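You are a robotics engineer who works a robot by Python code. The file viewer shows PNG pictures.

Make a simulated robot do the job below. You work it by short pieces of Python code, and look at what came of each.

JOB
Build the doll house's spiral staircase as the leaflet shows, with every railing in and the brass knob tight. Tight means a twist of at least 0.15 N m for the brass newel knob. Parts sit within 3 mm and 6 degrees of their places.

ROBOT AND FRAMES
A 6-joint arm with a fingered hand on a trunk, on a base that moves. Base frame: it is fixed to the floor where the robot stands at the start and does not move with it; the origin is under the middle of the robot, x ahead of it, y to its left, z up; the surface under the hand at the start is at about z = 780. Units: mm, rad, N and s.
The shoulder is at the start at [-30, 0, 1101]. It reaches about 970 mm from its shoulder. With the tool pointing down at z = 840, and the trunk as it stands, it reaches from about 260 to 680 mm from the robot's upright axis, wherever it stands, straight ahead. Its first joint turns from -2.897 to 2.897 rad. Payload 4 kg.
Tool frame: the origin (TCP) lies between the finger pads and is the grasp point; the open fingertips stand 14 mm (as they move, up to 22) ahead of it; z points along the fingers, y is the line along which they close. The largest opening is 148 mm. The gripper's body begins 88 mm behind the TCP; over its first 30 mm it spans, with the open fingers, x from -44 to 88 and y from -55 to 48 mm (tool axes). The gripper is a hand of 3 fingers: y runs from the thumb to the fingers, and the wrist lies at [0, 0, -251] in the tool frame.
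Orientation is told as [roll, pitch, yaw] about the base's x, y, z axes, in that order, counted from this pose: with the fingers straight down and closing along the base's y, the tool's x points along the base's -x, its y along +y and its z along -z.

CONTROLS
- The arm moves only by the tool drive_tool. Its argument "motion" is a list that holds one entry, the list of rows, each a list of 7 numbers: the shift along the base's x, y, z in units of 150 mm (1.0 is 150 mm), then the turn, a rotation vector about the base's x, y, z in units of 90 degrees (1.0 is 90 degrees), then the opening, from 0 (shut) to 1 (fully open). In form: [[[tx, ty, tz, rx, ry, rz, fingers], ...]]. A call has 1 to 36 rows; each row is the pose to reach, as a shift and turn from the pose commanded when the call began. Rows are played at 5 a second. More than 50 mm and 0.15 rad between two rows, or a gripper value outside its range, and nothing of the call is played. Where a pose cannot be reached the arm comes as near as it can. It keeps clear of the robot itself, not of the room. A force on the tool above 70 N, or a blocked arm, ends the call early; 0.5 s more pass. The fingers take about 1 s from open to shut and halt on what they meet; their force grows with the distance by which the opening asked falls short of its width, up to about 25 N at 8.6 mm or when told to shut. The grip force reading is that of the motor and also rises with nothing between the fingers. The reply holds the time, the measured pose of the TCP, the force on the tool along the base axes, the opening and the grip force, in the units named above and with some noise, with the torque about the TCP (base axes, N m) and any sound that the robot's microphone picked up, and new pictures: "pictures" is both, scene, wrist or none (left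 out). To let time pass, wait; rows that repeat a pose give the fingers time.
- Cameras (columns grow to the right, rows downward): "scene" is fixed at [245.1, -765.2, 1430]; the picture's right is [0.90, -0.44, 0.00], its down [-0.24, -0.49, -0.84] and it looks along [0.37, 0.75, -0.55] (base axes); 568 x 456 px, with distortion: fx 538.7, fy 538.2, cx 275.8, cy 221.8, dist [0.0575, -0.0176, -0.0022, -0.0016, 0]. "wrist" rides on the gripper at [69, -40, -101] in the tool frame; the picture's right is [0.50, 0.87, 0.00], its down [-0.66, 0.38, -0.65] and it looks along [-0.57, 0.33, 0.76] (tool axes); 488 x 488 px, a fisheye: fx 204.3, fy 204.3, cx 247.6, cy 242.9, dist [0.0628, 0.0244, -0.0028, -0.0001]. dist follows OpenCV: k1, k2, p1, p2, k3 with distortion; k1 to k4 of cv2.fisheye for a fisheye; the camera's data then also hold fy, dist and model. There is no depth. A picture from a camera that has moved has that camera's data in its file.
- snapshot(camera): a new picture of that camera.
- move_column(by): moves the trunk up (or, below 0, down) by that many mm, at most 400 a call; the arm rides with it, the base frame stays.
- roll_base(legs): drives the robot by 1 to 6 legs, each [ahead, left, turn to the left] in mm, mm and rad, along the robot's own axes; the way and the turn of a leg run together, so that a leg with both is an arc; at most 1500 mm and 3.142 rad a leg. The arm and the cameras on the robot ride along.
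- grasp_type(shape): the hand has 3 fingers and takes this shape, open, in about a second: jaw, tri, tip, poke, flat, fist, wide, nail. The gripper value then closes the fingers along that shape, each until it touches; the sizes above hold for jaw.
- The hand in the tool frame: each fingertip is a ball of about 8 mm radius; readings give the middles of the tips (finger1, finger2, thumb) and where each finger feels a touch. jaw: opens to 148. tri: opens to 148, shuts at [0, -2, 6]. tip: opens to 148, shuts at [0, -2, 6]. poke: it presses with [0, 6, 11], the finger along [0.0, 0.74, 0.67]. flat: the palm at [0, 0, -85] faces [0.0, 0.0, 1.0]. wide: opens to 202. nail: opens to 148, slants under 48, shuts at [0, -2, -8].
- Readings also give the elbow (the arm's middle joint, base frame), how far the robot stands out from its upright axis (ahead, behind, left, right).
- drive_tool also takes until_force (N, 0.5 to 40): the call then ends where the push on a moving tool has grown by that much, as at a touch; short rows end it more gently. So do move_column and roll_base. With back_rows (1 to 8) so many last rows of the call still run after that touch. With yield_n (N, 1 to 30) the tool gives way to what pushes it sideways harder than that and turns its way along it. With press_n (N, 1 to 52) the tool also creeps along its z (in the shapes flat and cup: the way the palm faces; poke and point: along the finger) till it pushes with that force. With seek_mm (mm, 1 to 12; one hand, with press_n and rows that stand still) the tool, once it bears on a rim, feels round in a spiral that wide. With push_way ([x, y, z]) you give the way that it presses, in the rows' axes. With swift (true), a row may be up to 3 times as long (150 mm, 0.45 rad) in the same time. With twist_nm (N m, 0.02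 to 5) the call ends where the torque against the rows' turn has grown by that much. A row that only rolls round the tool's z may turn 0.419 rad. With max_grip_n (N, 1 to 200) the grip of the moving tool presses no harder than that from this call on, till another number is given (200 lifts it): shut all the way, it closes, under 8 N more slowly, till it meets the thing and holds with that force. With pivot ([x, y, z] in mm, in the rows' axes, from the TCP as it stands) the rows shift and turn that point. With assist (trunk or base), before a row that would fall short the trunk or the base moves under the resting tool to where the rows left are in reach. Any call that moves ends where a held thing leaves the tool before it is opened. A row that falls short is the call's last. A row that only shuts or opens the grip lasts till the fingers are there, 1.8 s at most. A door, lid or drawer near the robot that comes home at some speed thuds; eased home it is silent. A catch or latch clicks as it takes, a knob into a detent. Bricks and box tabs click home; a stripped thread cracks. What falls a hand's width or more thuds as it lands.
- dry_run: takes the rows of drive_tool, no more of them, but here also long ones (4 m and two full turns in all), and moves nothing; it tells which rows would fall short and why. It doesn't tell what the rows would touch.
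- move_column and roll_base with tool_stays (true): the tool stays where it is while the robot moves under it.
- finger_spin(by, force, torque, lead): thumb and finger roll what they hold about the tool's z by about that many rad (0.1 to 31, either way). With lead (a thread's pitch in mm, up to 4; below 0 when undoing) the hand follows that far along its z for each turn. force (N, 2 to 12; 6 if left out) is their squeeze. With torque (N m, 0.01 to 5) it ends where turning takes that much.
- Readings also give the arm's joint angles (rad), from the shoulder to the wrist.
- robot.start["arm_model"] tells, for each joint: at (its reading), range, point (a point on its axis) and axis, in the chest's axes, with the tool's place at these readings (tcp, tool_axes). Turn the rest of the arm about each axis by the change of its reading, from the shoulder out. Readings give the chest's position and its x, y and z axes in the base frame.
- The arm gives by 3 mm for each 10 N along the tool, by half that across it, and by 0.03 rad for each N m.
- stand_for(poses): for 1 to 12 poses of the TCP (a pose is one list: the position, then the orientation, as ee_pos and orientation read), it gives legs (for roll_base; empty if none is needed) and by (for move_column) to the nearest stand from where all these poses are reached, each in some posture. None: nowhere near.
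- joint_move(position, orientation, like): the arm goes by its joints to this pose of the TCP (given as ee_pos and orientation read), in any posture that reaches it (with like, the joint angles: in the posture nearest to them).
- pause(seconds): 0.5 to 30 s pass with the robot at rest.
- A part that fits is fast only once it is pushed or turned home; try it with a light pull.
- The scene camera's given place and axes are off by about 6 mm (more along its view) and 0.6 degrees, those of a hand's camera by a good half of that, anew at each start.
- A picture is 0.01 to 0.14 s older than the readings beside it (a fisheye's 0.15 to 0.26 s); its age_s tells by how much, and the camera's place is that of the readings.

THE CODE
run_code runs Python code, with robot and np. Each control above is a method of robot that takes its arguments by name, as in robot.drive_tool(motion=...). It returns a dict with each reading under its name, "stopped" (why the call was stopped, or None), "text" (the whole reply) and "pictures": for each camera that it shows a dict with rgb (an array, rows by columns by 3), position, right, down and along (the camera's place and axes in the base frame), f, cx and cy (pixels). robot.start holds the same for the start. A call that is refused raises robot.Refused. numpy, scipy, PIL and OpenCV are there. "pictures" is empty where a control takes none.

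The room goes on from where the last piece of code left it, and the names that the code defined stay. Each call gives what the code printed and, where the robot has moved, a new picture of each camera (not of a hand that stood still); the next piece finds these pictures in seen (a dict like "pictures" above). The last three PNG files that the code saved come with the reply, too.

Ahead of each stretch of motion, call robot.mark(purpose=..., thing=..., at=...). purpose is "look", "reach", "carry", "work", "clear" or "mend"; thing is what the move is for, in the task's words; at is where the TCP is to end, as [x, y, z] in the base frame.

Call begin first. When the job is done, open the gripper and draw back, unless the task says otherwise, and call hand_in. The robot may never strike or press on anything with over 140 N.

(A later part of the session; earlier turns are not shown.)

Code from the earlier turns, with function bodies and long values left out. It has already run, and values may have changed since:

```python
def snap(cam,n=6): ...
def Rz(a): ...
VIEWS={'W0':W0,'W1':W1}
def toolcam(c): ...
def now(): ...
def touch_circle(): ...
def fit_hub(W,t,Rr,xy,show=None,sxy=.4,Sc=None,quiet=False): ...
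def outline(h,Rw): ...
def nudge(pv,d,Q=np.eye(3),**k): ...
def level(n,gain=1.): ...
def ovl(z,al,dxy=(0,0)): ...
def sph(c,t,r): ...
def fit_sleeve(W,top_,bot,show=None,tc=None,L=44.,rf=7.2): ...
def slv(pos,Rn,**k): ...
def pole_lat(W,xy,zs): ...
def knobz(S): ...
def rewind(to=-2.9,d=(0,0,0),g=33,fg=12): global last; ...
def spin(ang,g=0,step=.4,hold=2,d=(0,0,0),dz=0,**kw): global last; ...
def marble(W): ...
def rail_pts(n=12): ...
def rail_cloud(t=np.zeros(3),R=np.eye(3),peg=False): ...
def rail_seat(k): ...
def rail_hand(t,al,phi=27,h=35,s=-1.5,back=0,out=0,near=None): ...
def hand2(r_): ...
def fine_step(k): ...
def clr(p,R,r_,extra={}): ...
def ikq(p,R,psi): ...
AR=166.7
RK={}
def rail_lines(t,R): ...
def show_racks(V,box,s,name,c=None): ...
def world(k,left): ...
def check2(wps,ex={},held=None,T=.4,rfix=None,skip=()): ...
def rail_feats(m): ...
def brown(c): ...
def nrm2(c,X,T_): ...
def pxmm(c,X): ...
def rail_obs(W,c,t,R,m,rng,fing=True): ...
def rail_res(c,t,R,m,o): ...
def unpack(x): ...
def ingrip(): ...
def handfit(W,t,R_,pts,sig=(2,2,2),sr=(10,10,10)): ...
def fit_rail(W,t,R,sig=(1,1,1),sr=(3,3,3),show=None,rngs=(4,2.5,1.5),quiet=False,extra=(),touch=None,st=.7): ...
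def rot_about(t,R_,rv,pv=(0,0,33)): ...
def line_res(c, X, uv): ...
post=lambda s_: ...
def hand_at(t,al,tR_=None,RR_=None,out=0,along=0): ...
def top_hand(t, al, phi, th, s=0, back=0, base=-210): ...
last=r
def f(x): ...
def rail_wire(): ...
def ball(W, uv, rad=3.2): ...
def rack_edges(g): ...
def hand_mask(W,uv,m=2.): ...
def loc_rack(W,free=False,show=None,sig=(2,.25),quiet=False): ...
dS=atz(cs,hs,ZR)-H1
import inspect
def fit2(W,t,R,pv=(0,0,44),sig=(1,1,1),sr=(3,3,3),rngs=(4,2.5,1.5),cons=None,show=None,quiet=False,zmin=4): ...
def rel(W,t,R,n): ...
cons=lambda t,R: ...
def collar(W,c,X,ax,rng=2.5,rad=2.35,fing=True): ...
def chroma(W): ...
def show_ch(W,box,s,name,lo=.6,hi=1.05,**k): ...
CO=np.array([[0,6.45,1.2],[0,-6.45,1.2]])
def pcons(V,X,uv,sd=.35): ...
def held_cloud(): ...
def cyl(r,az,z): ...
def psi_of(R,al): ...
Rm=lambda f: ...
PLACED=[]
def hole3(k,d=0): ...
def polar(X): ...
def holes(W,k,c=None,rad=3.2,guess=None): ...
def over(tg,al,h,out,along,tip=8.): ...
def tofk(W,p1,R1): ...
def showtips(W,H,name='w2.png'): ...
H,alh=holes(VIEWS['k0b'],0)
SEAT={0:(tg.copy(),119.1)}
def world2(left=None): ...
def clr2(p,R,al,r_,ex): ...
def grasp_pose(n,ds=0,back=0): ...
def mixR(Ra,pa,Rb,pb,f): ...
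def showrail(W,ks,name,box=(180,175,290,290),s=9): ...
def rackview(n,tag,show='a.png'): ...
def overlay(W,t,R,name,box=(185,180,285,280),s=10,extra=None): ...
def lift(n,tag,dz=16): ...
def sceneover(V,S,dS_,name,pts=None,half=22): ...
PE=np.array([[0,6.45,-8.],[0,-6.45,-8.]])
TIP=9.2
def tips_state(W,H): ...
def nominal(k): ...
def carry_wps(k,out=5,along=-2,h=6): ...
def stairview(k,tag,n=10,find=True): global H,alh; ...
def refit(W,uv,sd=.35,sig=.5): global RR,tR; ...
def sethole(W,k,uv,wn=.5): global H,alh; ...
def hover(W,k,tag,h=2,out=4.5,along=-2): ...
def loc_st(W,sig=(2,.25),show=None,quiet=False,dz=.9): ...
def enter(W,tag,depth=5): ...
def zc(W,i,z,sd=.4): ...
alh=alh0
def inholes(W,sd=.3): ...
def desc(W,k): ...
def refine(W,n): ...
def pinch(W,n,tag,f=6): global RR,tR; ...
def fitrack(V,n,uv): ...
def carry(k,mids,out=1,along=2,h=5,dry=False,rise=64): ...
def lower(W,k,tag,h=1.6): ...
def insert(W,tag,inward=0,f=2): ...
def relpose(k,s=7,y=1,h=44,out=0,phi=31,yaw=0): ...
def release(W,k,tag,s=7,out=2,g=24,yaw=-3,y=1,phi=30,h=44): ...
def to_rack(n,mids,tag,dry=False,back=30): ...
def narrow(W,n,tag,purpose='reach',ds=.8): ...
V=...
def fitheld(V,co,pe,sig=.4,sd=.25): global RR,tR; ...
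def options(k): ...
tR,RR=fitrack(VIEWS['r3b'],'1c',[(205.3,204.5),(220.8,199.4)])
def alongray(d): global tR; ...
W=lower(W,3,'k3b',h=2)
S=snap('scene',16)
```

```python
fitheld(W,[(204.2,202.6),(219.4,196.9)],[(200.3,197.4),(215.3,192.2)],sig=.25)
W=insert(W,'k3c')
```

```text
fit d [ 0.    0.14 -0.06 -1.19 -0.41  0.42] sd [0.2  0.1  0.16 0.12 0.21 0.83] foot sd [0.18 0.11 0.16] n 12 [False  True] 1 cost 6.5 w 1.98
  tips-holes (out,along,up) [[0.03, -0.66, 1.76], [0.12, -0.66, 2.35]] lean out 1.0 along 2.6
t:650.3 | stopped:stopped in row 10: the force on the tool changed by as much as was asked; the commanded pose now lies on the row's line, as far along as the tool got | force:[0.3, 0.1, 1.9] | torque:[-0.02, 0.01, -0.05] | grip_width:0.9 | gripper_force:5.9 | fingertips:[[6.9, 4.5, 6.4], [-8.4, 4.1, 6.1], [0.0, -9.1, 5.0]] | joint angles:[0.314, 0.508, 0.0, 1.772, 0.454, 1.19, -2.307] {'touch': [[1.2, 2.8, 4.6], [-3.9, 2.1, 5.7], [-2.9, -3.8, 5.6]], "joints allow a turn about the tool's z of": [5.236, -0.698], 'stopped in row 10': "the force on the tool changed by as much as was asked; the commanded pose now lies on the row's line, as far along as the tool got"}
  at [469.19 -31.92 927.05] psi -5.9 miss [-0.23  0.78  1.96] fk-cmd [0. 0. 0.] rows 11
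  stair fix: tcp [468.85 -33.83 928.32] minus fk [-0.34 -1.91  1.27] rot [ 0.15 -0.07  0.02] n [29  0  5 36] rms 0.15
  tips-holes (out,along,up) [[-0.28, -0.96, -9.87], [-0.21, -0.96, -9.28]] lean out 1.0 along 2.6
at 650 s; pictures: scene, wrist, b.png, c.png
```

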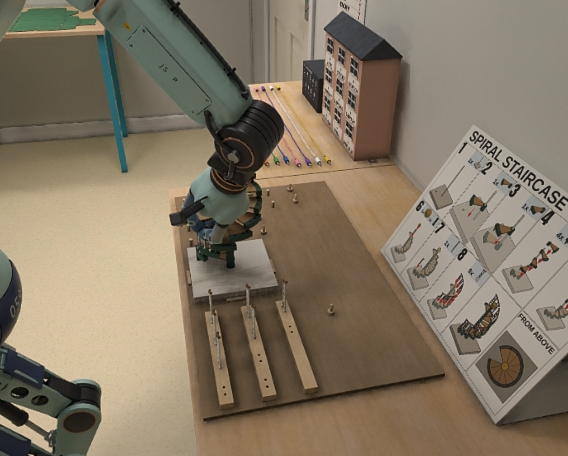

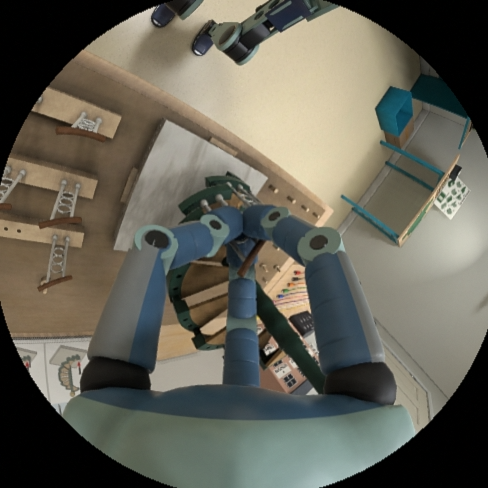

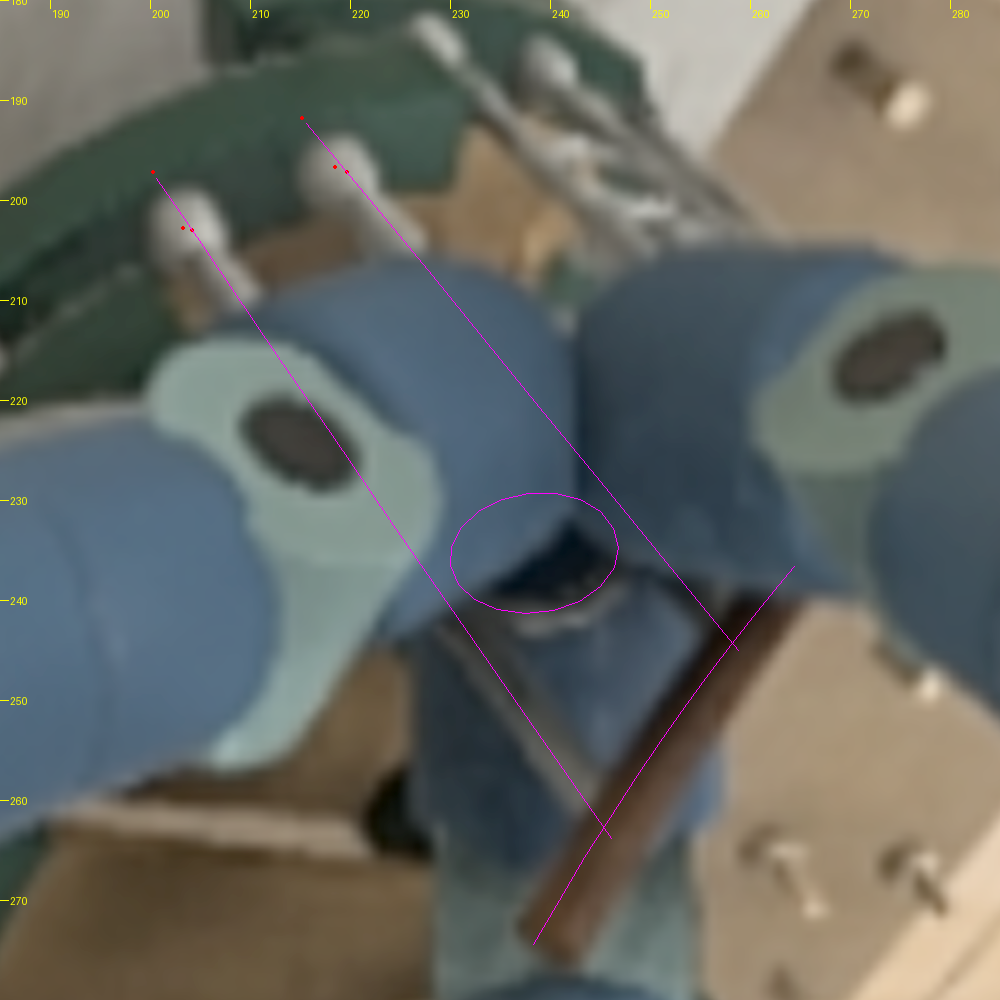

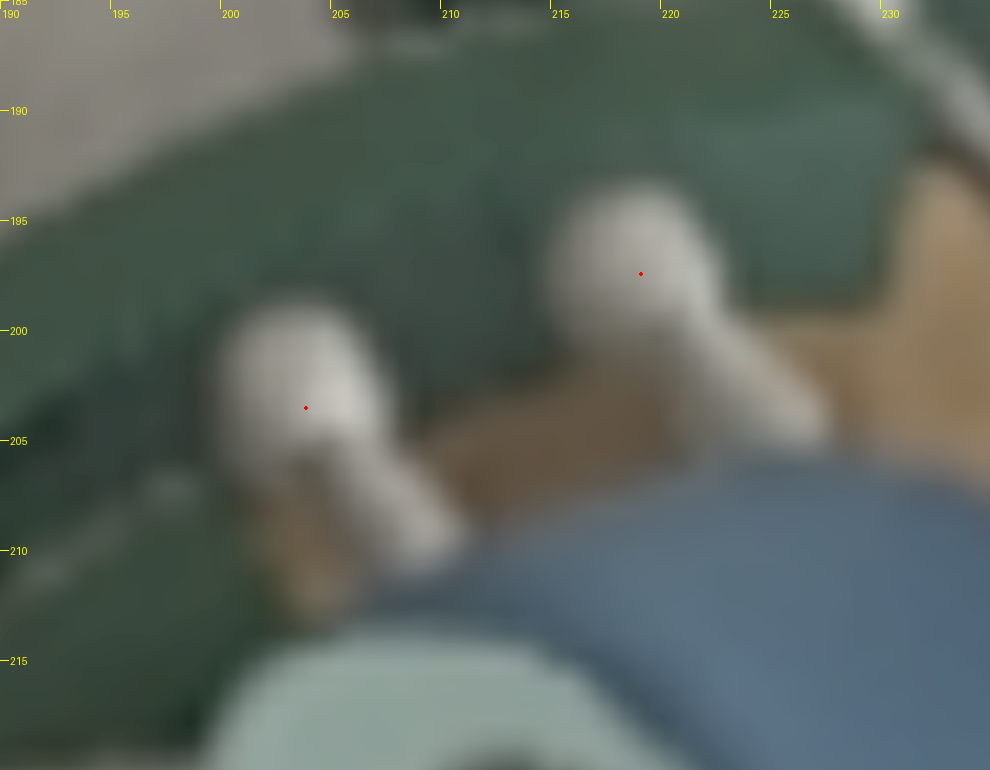

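```python
def seated(W,k):
    SEAT[k]=(H.mean(0).copy(),alh)
    if k not in PLACED: PLACED.append(k)
    desc(W,k)
seated(W,3)
W=release(W,3,'k3d',s=6.5,out=4.5,yaw=-4,y=.5,h=45)
import shutil;shutil.copy('a.png','rel.png')
p,R=now();to_rack('2a',[(p+[15,-50,55],.3,170)],'r4a',dry=True)
```

```text
pinch [ 4.95 -1.29 44.74] axis [ 7.78 31.08] psi-al -214.79694796677845
  at [468.05 -35.57 927.71] psi -4.1 miss [-0.51 -1.88  0.32] fk-cmd [-0.51 -1.88  0.32] rows 9
  stair fix: tcp [467.98 -36.7  929.02] minus fk [-0.07 -1.13  1.31] rot [ 0.1  -0.18  0.09] n [26  0  5 36] rms 0.14
  pinch [ 7.23  0.89 45.36] axis [ 5.87 29.54] psi-al -212.92573364283822
rows 14 {'s6': (11.2, 0.0, 24), 'sleeve': (10.9, 0.0, 24), 'R2': (7.2, 0.0, 1), 'R3': (4.5, 1.9, 19), 'Rk2a': (6.7, 9.8, 19)} J5 0.40..0.60 J6min 1.12 J7 -2.30..-1.84 J4min 1.36 err 0.0 maxdq 0.08
not run
at 652 s; pictures: scene, wrist, a.png, rel.png
```

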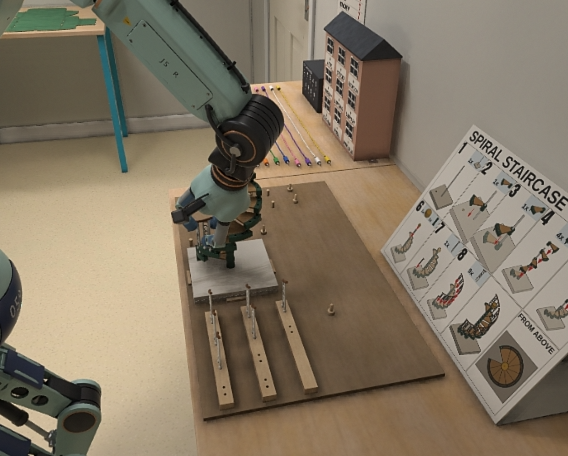

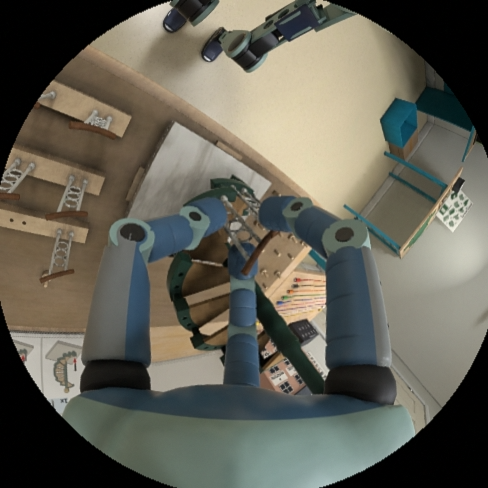

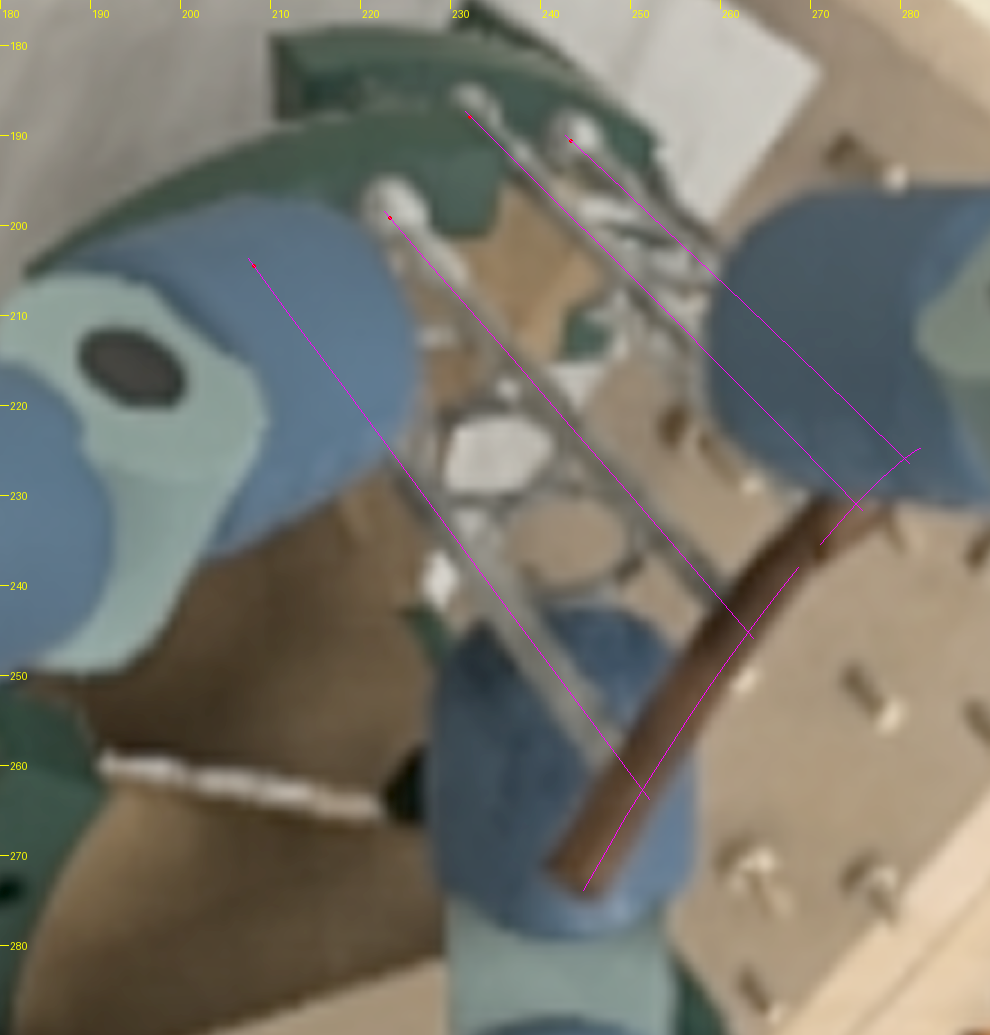

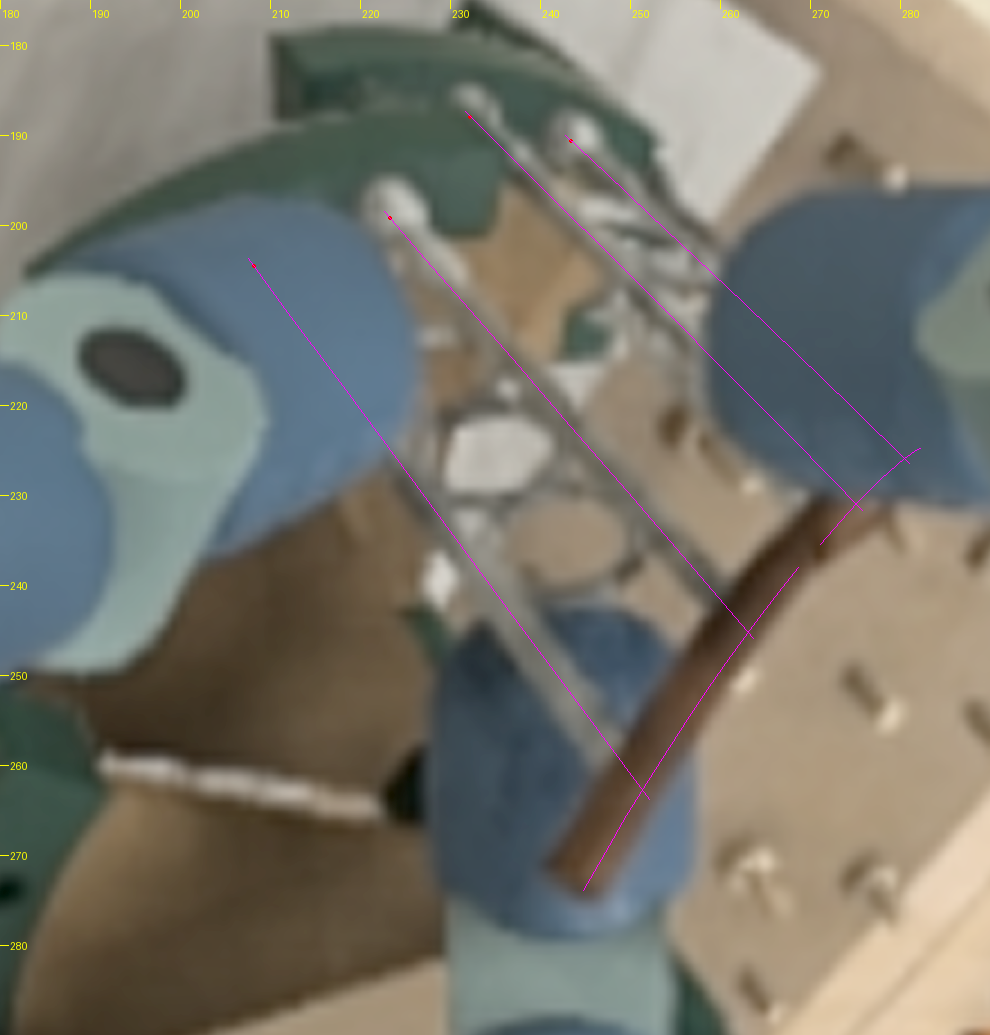

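```python
exec(inspect.getsource(to_rack).replace("grasp_pose(n,3)","grasp_pose(n,1.6)"))
W=to_rack('2a',[(p+[15,-50,55],.3,170)],'r4a')
if W is not None: refine(W,'2a')
```

```text
rows 14 {'s6': (11.2, 0.0, 24), 'sleeve': (10.9, 0.0, 24), 'R2': (7.2, 0.0, 1), 'R3': (4.5, 1.9, 19), 'Rk2a': (8.1, 9.8, 19)} J5 0.40..0.60 J6min 1.12 J7 -2.30..-1.84 J4min 1.35 err 0.0 maxdq 0.08
  at [ 558.75 -149.35  851.19] psi -43.2 miss [-0.13  1.36  0.63] fk-cmd [-0.64 -0.52  0.95] rows 16
  rack fix: tcp [ 558.4  -150.31  852.01] minus fk [-0.35 -0.97  0.82] rot [ 0.11 -0.08  0.03] n 78 rms 0.11 []
  pinch [ 4.95 -1.64 47.24] axis [-0.05 28.59]
  rack offset (array([ 0.14,  0.29, -0.  ]), array([ 0.04, -0.14,  0.  ]))
at 656 s; pictures: scene, wrist, a.png
```

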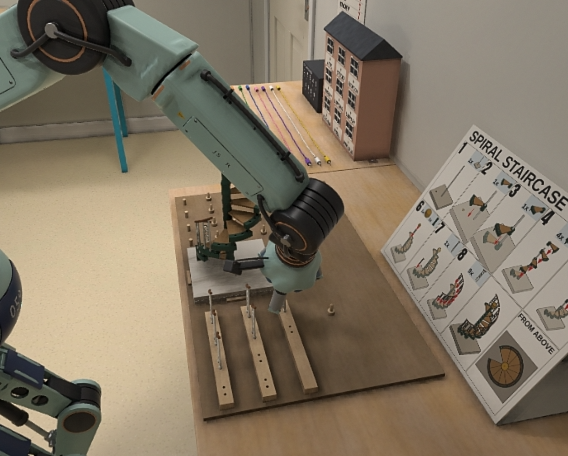

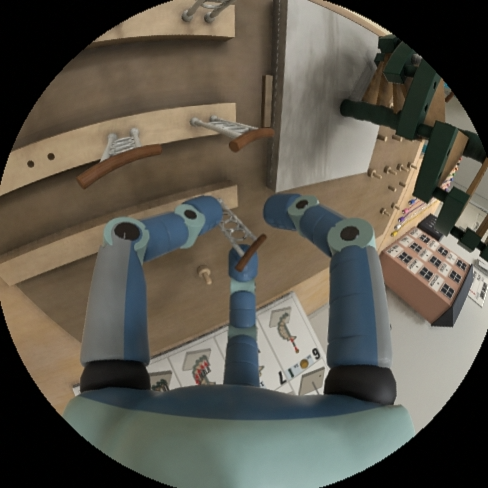

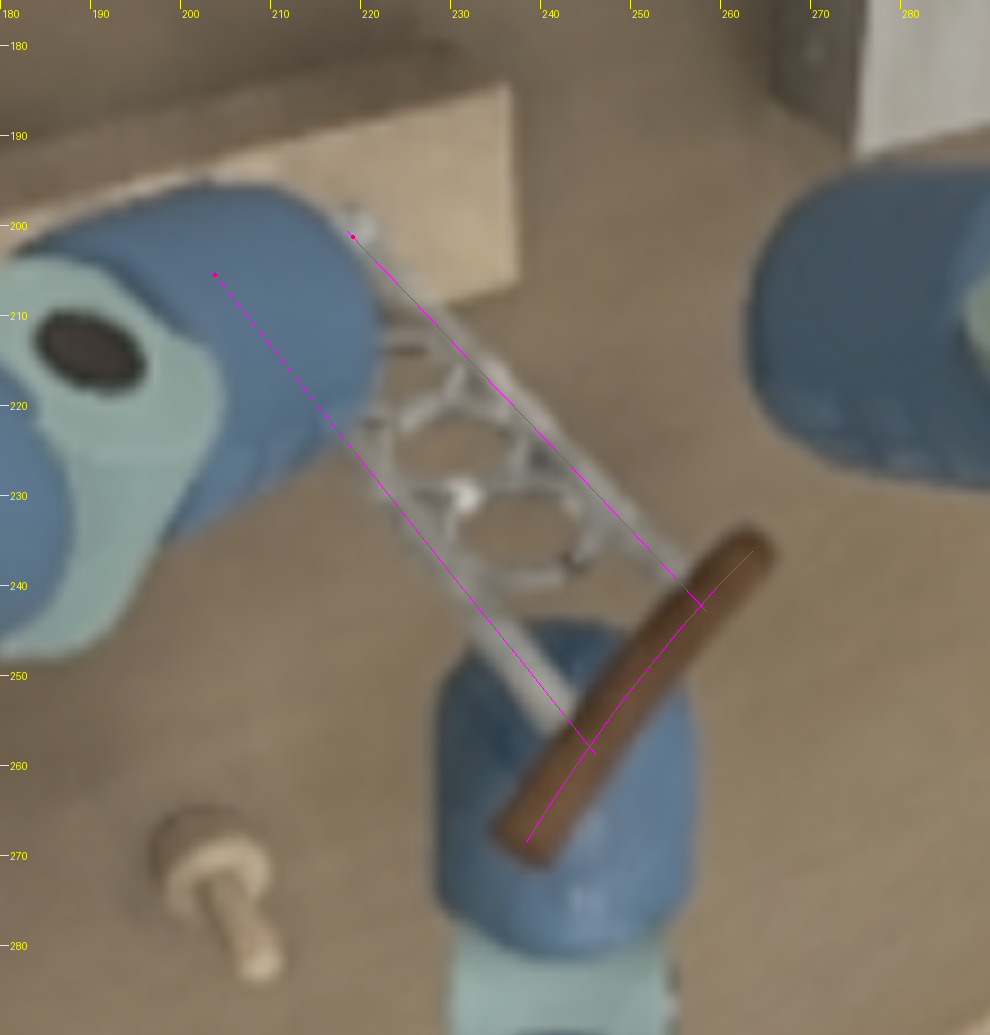

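```python
V=pinch(W,'2a','r4')
if sum(t_ is not None for t_ in last['touch'])>=3: V=lift('2a','r4')
```

```text
t:658.7 | force:[-0.1, -0.2, -0.1] | torque:[-0.02, 0.04, -0.02] | grip_width:2.3 | gripper_force:5.7 | fingertips:[[6.1, 3.8, 4.8], [-9.4, 5.2, 6.0], [0.1, -8.0, 5.3]] | joint angles:[0.442, 0.827, 0.0, 1.379, 0.59, 1.129, -1.855] {'mean force': [-0.46, 0.13, 0.01], 'touch': [[1.5, 2.4, 5.8], [-4.5, 1.9, 6.9], [-1.4, -5.0, 4.6]], "joints allow a turn about the tool's z of": [4.712, -1.047]}
  at [ 560.67 -152.5   851.06] psi -43.2 miss [ 0.5  -1.35  0.91] fk-cmd [-0.02 -1.77  1.67] rows 9
  rack fix: tcp [ 560.12 -153.8   851.24] minus fk [-0.56 -1.29  0.18] rot [ 0.06 -0.01 -0.02] n 81 rms 0.12 []
  pinch [ 2.34  1.07 46.47]
fit d [-3.92  0.74  0.19 -0.95 -4.88  1.84] sd [0.75 0.33 0.79 0.4  0.99 1.31] foot sd [0.25 0.2  0.73] n 13 [False  True] 5 cost 3.4 w 2.09
(array([-0.16,  0.07,  0.36]), array([-0.95, -4.88,  1.84]))
  tips [[9.8, -5.9, 47.8], [-4.4, -0.4, 44.8], [10.3, 5.4, 40.9]] touch [[6.4, -3.3, 45.5], [1.3, -0.6, 43.3], [7.6, 4.2, 42.7]]
  foot [ 563.75 -150.17  801.48] yaw 168.6 lean out -4.9 along 1.0
t:660.2 | force:[-1.0, 0.2, 0.5] | torque:[-0.01, 0.0, 0.0] | grip_width:2.3 | gripper_force:5.8 | fingertips:[[6.1, 3.8, 4.8], [-9.4, 5.2, 6.0], [0.1, -8.0, 5.3]] | joint angles:[0.442, 0.799, 0.0, 1.384, 0.585, 1.147, -1.841] {'mean force': [-0.31, -0.24, 0.26], 'touch': [[1.8, 1.8, 6.3], [-4.9, 2.3, 6.3], None], "joints allow a turn about the tool's z of": [4.712, -1.047]}
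  at [ 561.34 -151.65  866.5 ] psi -43.2 miss [ 0.66  0.85 -0.56] fk-cmd [ 0.65 -0.92  1.11] rows 7
  rack fix: tcp [ 560.48 -152.96  866.67] minus fk [-0.86 -1.31  0.17] rot [-0.02 -0.04 -0.02] n 94 rms 0.23 []
at 660 s; pictures: scene, wrist, a.png, b.png, c.png
```

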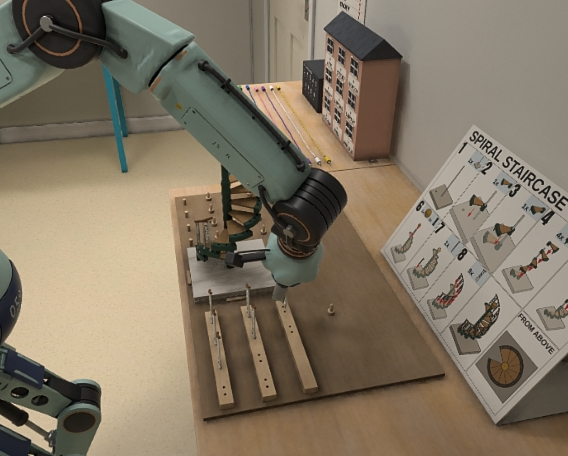

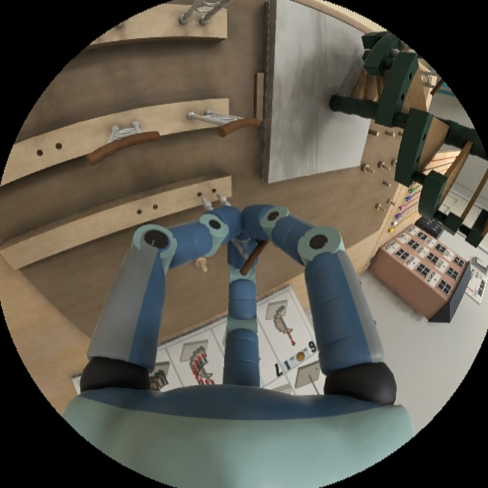

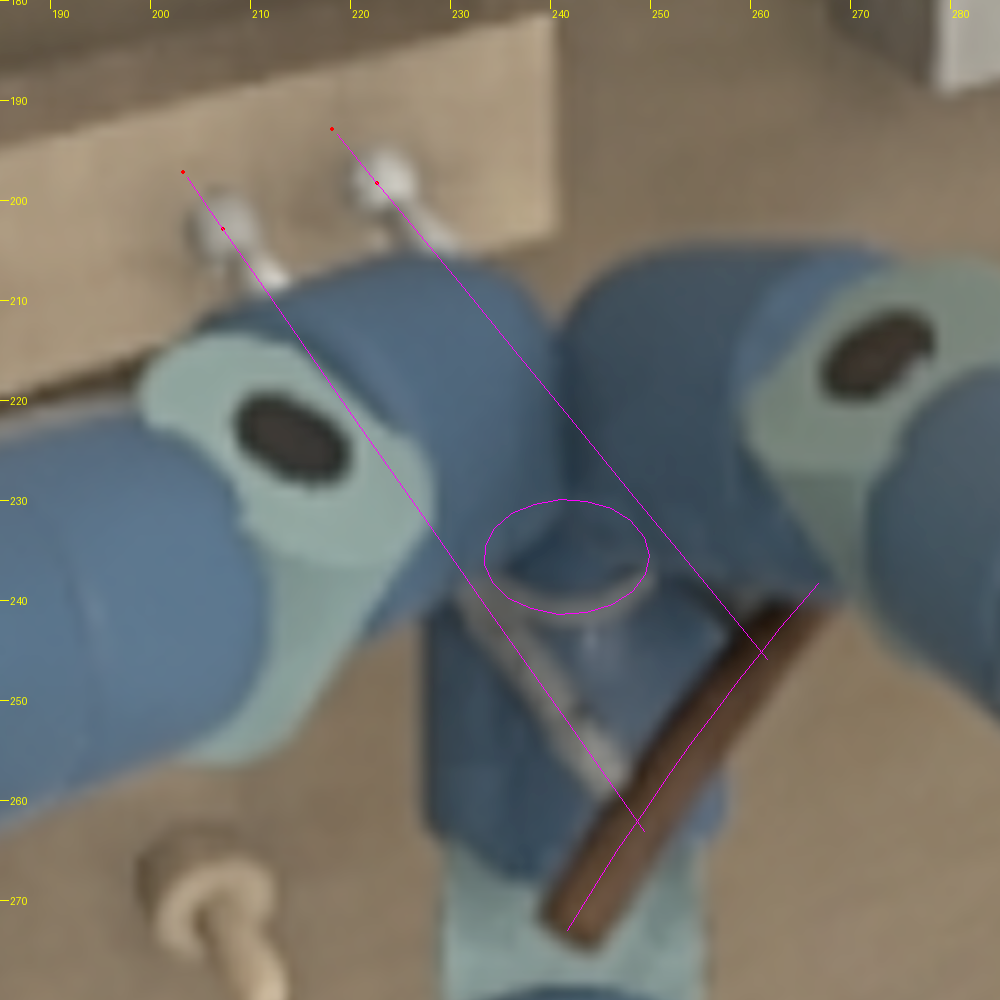

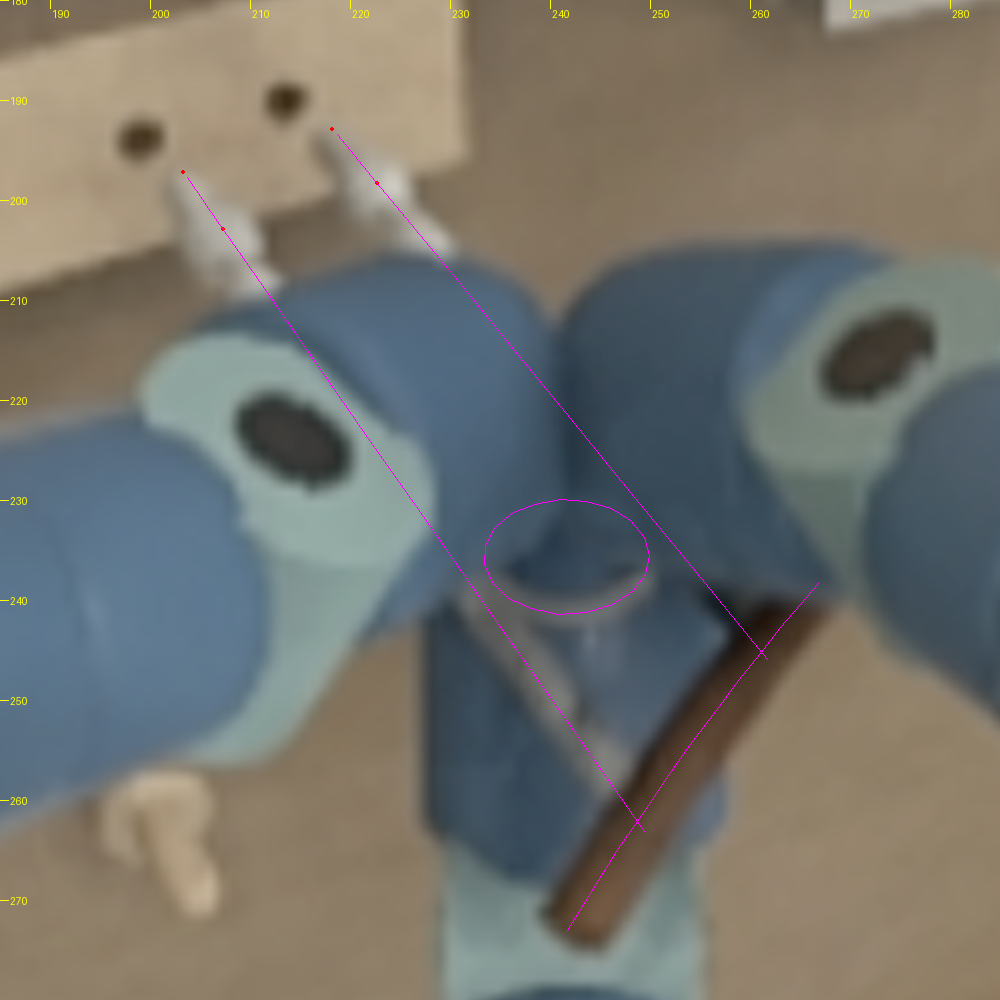

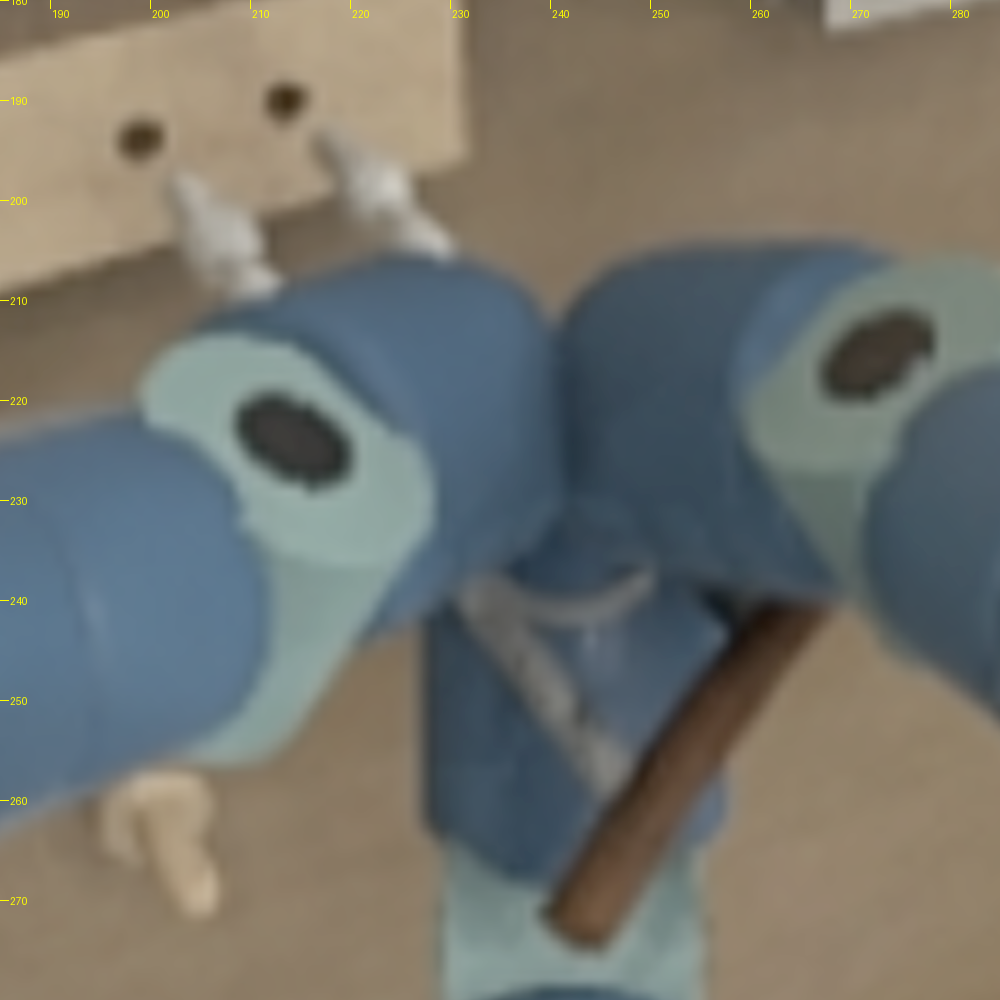

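```python
tR,RR=fitrack(VIEWS['r4b'],'2a',[(207.4,202.8),(223.1,198.0)])
fitheld(V,[(207.1,203.9),(222.4,199.0)],[(203.3,198.8),(218.2,194.3)]);alongray(.5);ingrip()
S=snap('scene',16);sceneover(V,S,dS,'s.png',RK['2a']+(CO-[0,0,1.2])@Rz(AR).T);options(4);OFFS=np.array([-.2,-1.2,1.3])
W=carry(4,[([535,-145,975],.45,200)],out=1.5,along=1,rise=50)
```

```text
fit d [-3.86  0.73  0.23 -1.04 -4.9   2.07] sd [0.53 0.23 0.53 0.26 0.58 1.  ] foot sd [0.25 0.17 0.48] n 13 [False  True] 5 cost 3.9 w 2.09
(array([-0.09,  0.  ,  0.4 ]), array([-1.04, -4.9 ,  2.07]))
fit d [-0.02  0.03  0.17  0.45  1.14  1.59] sd [0.3  0.13 0.24 0.12 0.24 0.85] foot sd [0.22 0.13 0.25] n 12 [False  True] 5 cost 5.2 w 2.06
  tips [[9.2, -6.4, 47.4], [-4.8, -0.4, 44.1], [10.2, 4.9, 40.5]] touch [[6.5, -3.5, 44.4], [0.5, -0.6, 43.4], None]
  foot [ 564.96 -149.88  817.47] yaw 170.4 lean out -3.7 along 0.8
-1 0 {'R3': (1.2, 1)} -212.9 [ 4.11 29.04] [ 0.15  1.4  -2.53]
1 0 {'R3': (3.0, 1)} -212.3 [ 5.85 29.04] [ 0.18  1.4  -2.57]
1 2 {'R3': (4.1, 1)} -212.4 [ 5.83 31.03] [ 0.18  1.44 -2.56]
3 2 {'R3': (5.9, 1)} -211.9 [ 7.54 31.03] [ 0.2   1.44 -2.6 ]
rows 18 {'s5': (4.5, 17.0, 181), 'R3': (4.6, 16.4, 219), 's4': (0.1, 17.0, 177)} J5 0.17..0.59 J6min 1.16 J7 -2.59..-1.82 J4min 1.26 err 0.0 maxdq 0.09
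t:664.5 | force:[0.5, -0.1, 0.2] | torque:[-0.01, 0.01, 0.02] | grip_width:1.9 | gripper_force:6.2 | fingertips:[[6.1, 3.8, 4.8], [-9.4, 5.2, 6.0], [0.1, -8.0, 5.3]] | joint angles:[0.22, 0.583, 0.0, 1.492, 0.185, 1.44, -2.571] {'mean force': [0.01, 0.21, 0.12], 'touch': [None, [-4.0, 2.0, 5.7], None], "joints allow a turn about the tool's z of": [5.585, -0.349]}
  at [489.85 -57.71 958.6 ] psi 26.1 miss [-0.89  0.02 -1.01] fk-cmd [-0.37 -0.71 -0.12] rows 21
  stair fix: tcp [490.03 -59.38 959.84] minus fk [ 0.18 -1.67  1.23] rot [0.04 0.05 0.09] n [36 13  0 19] rms 0.21
  holes 4 [[57.79, 3.92], [57.62, -8.8]] sep 12.78 al 238.2
  tips-holes (out,along,up) [[-0.13, -1.24, 3.82], [-0.08, -1.36, 4.03]] lean out 1.5 along 0.9
at 665 s; pictures: scene, wrist, s.png, b.png, c.png
```

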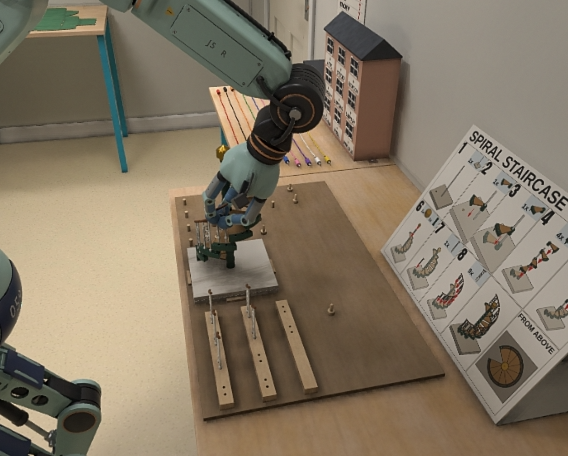

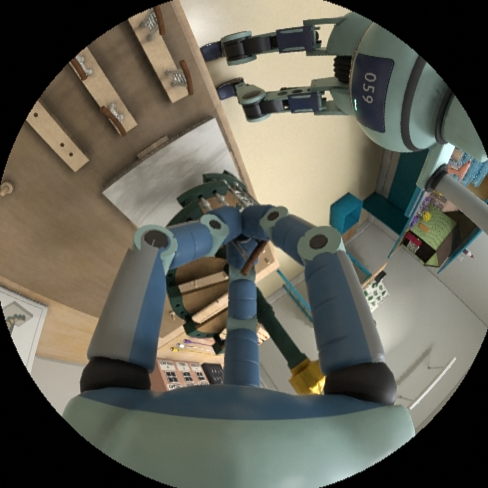

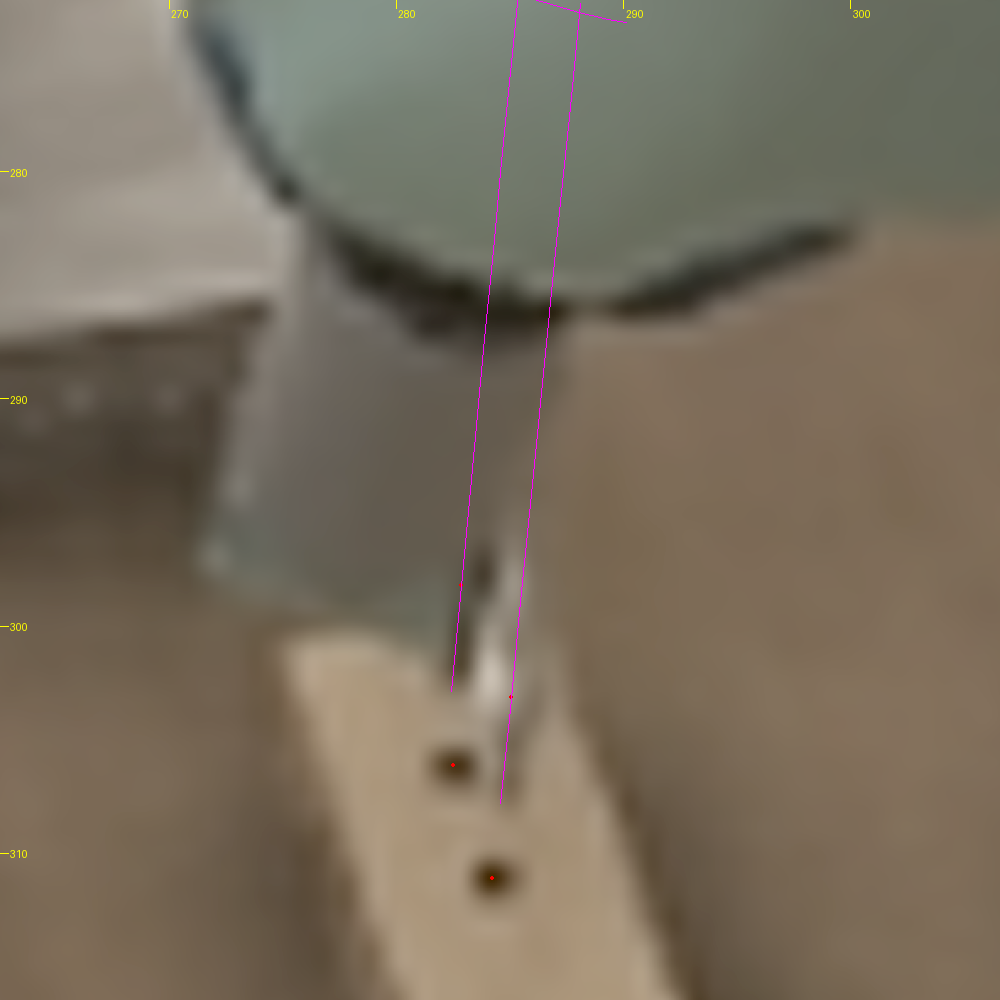

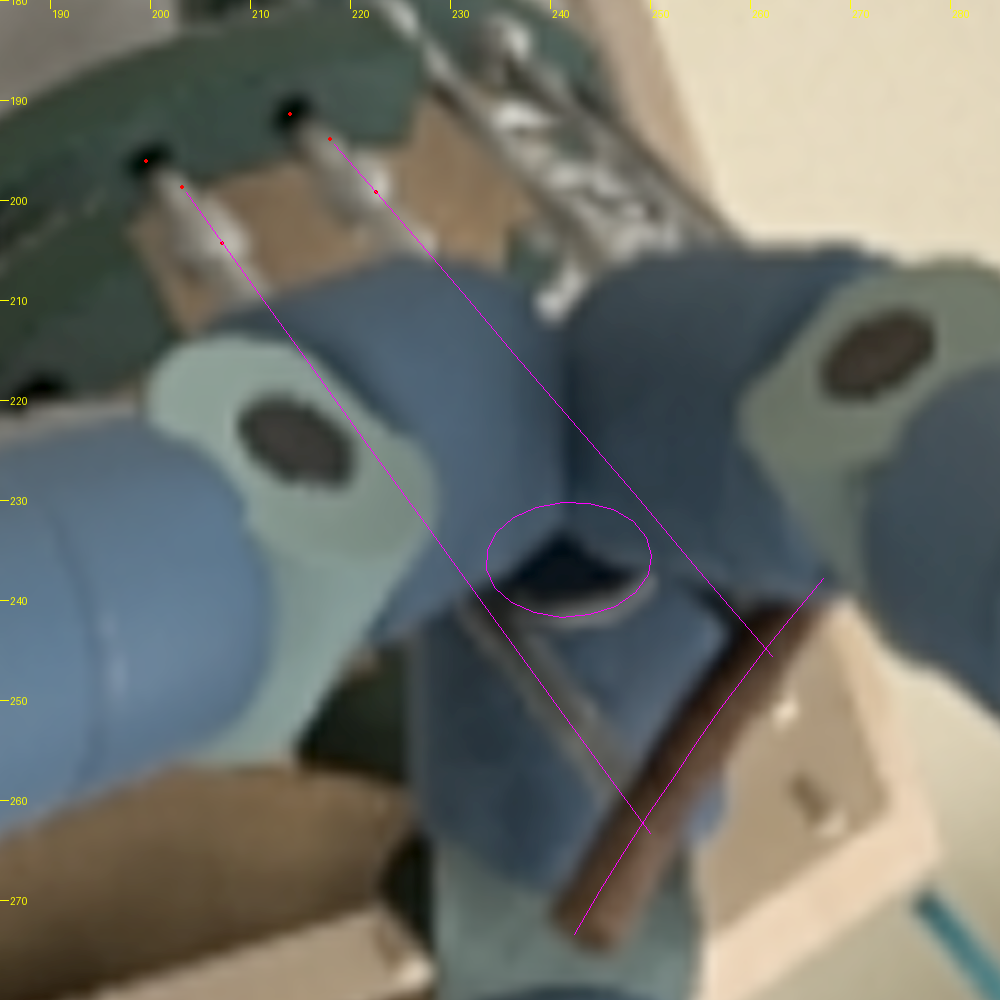

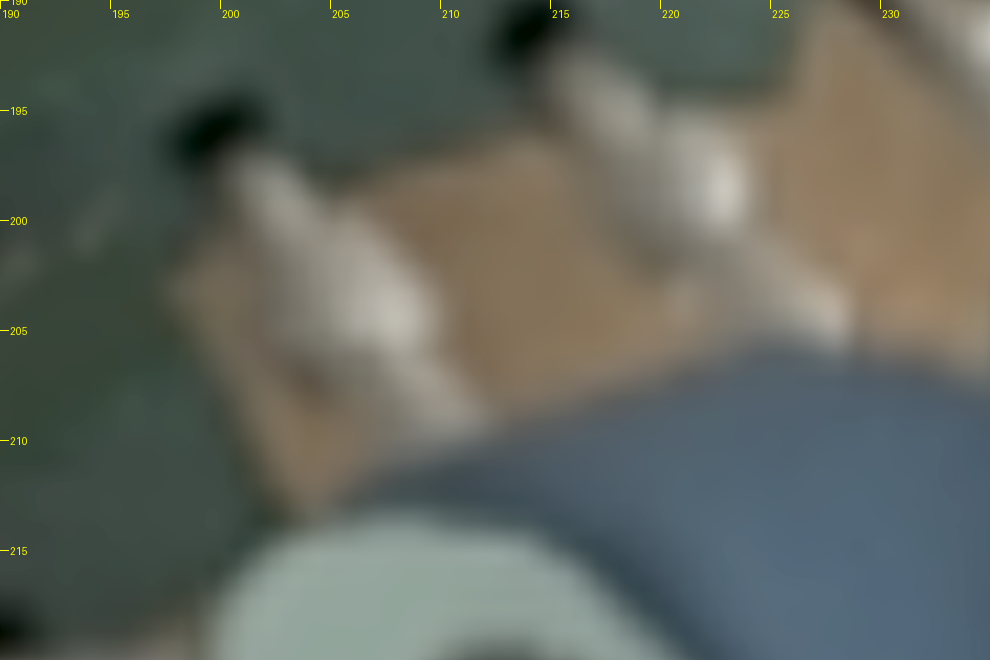

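```python
fitheld(W,[(205.9,203.8),(220.9,198.7)],[(201.8,198.6),(216.5,193.9)],sig=.25);tips_state(W,H)
S=snap('scene',20);sceneover(W,S,np.zeros(3),'s.png',np.r_[H,hole3(5,-.3)],half=14)
```

```text
fit d [ 0.11  0.19 -0.21  1.07 -0.44 -0.98] sd [0.22 0.11 0.18 0.12 0.2  0.91] foot sd [0.17 0.12 0.17] n 11 [False  True] 2 cost 7.4 w 2.06
  tips-holes (out,along,up) [[0.5, -0.06, 3.7], [0.32, -0.18, 3.68]] lean out 1.1 along -0.1
at 665 s; pictures: s.png
```

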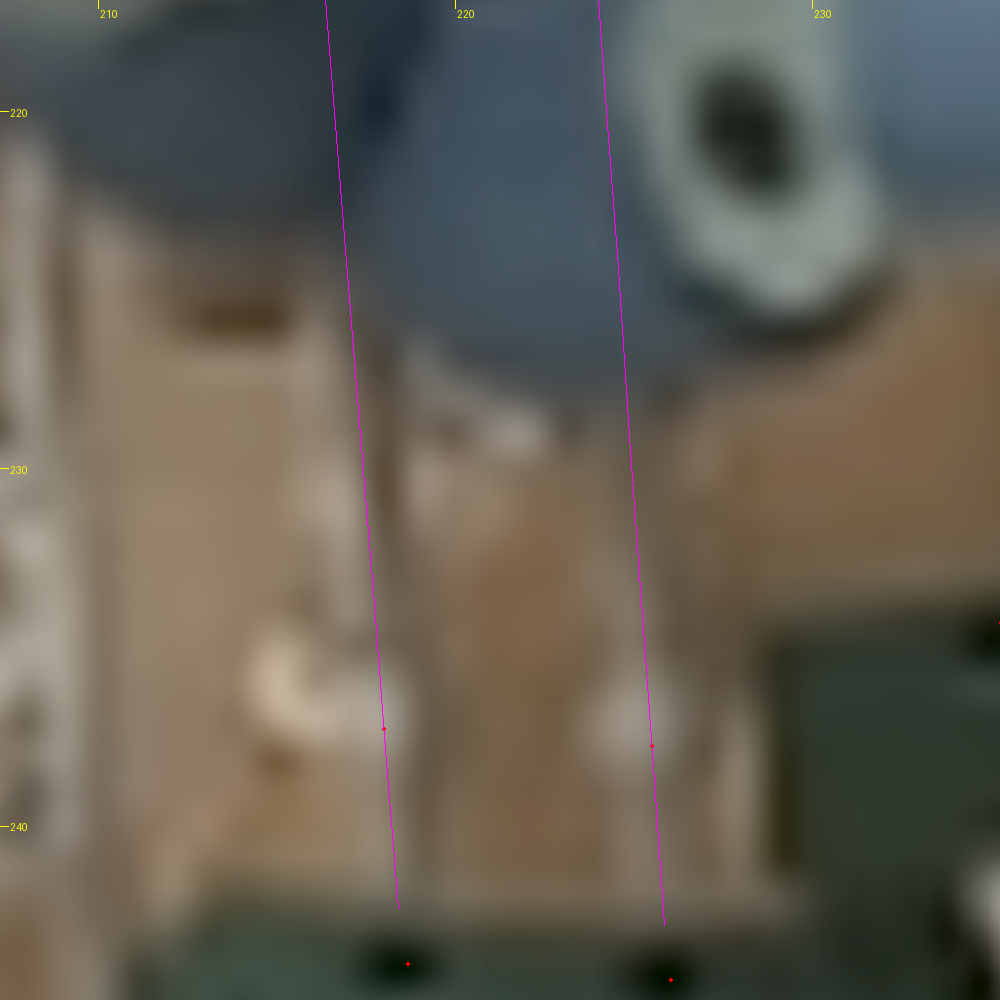

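```python
def deepen(W,d):
    global H
    v=H-W['cw']['position'];H=H+d*v/np.linalg.norm(v,axis=1)[:,None]
deepen(W,.8)
W=lower(W,4,'k4b',h=1.8)
S=snap('scene',20);sceneover(W,S,np.zeros(3),'s.png',np.r_[H,hole3(5,-.3)],half=14)
```

```text
tips-holes (out,along,up) [[0.93, 0.1, 4.36], [0.74, 0.04, 4.32]] lean out 1.1 along -0.1
  at [490.47 -57.11 955.72] psi 26.1 miss [ 0.24 -0.15 -0.35] fk-cmd [-0.06 -0.72 -0.45] rows 6
  stair fix: tcp [490.9  -58.32 956.97] minus fk [ 0.43 -1.22  1.26] rot [0.06 0.1  0.13] n [36 13  0 19] rms 0.32
  tips-holes (out,along,up) [[-0.36, 0.35, 1.49], [-0.56, 0.29, 1.43]] lean out 1.0 along -0.2
at 666 s; pictures: scene, wrist, c.png, s.png
```

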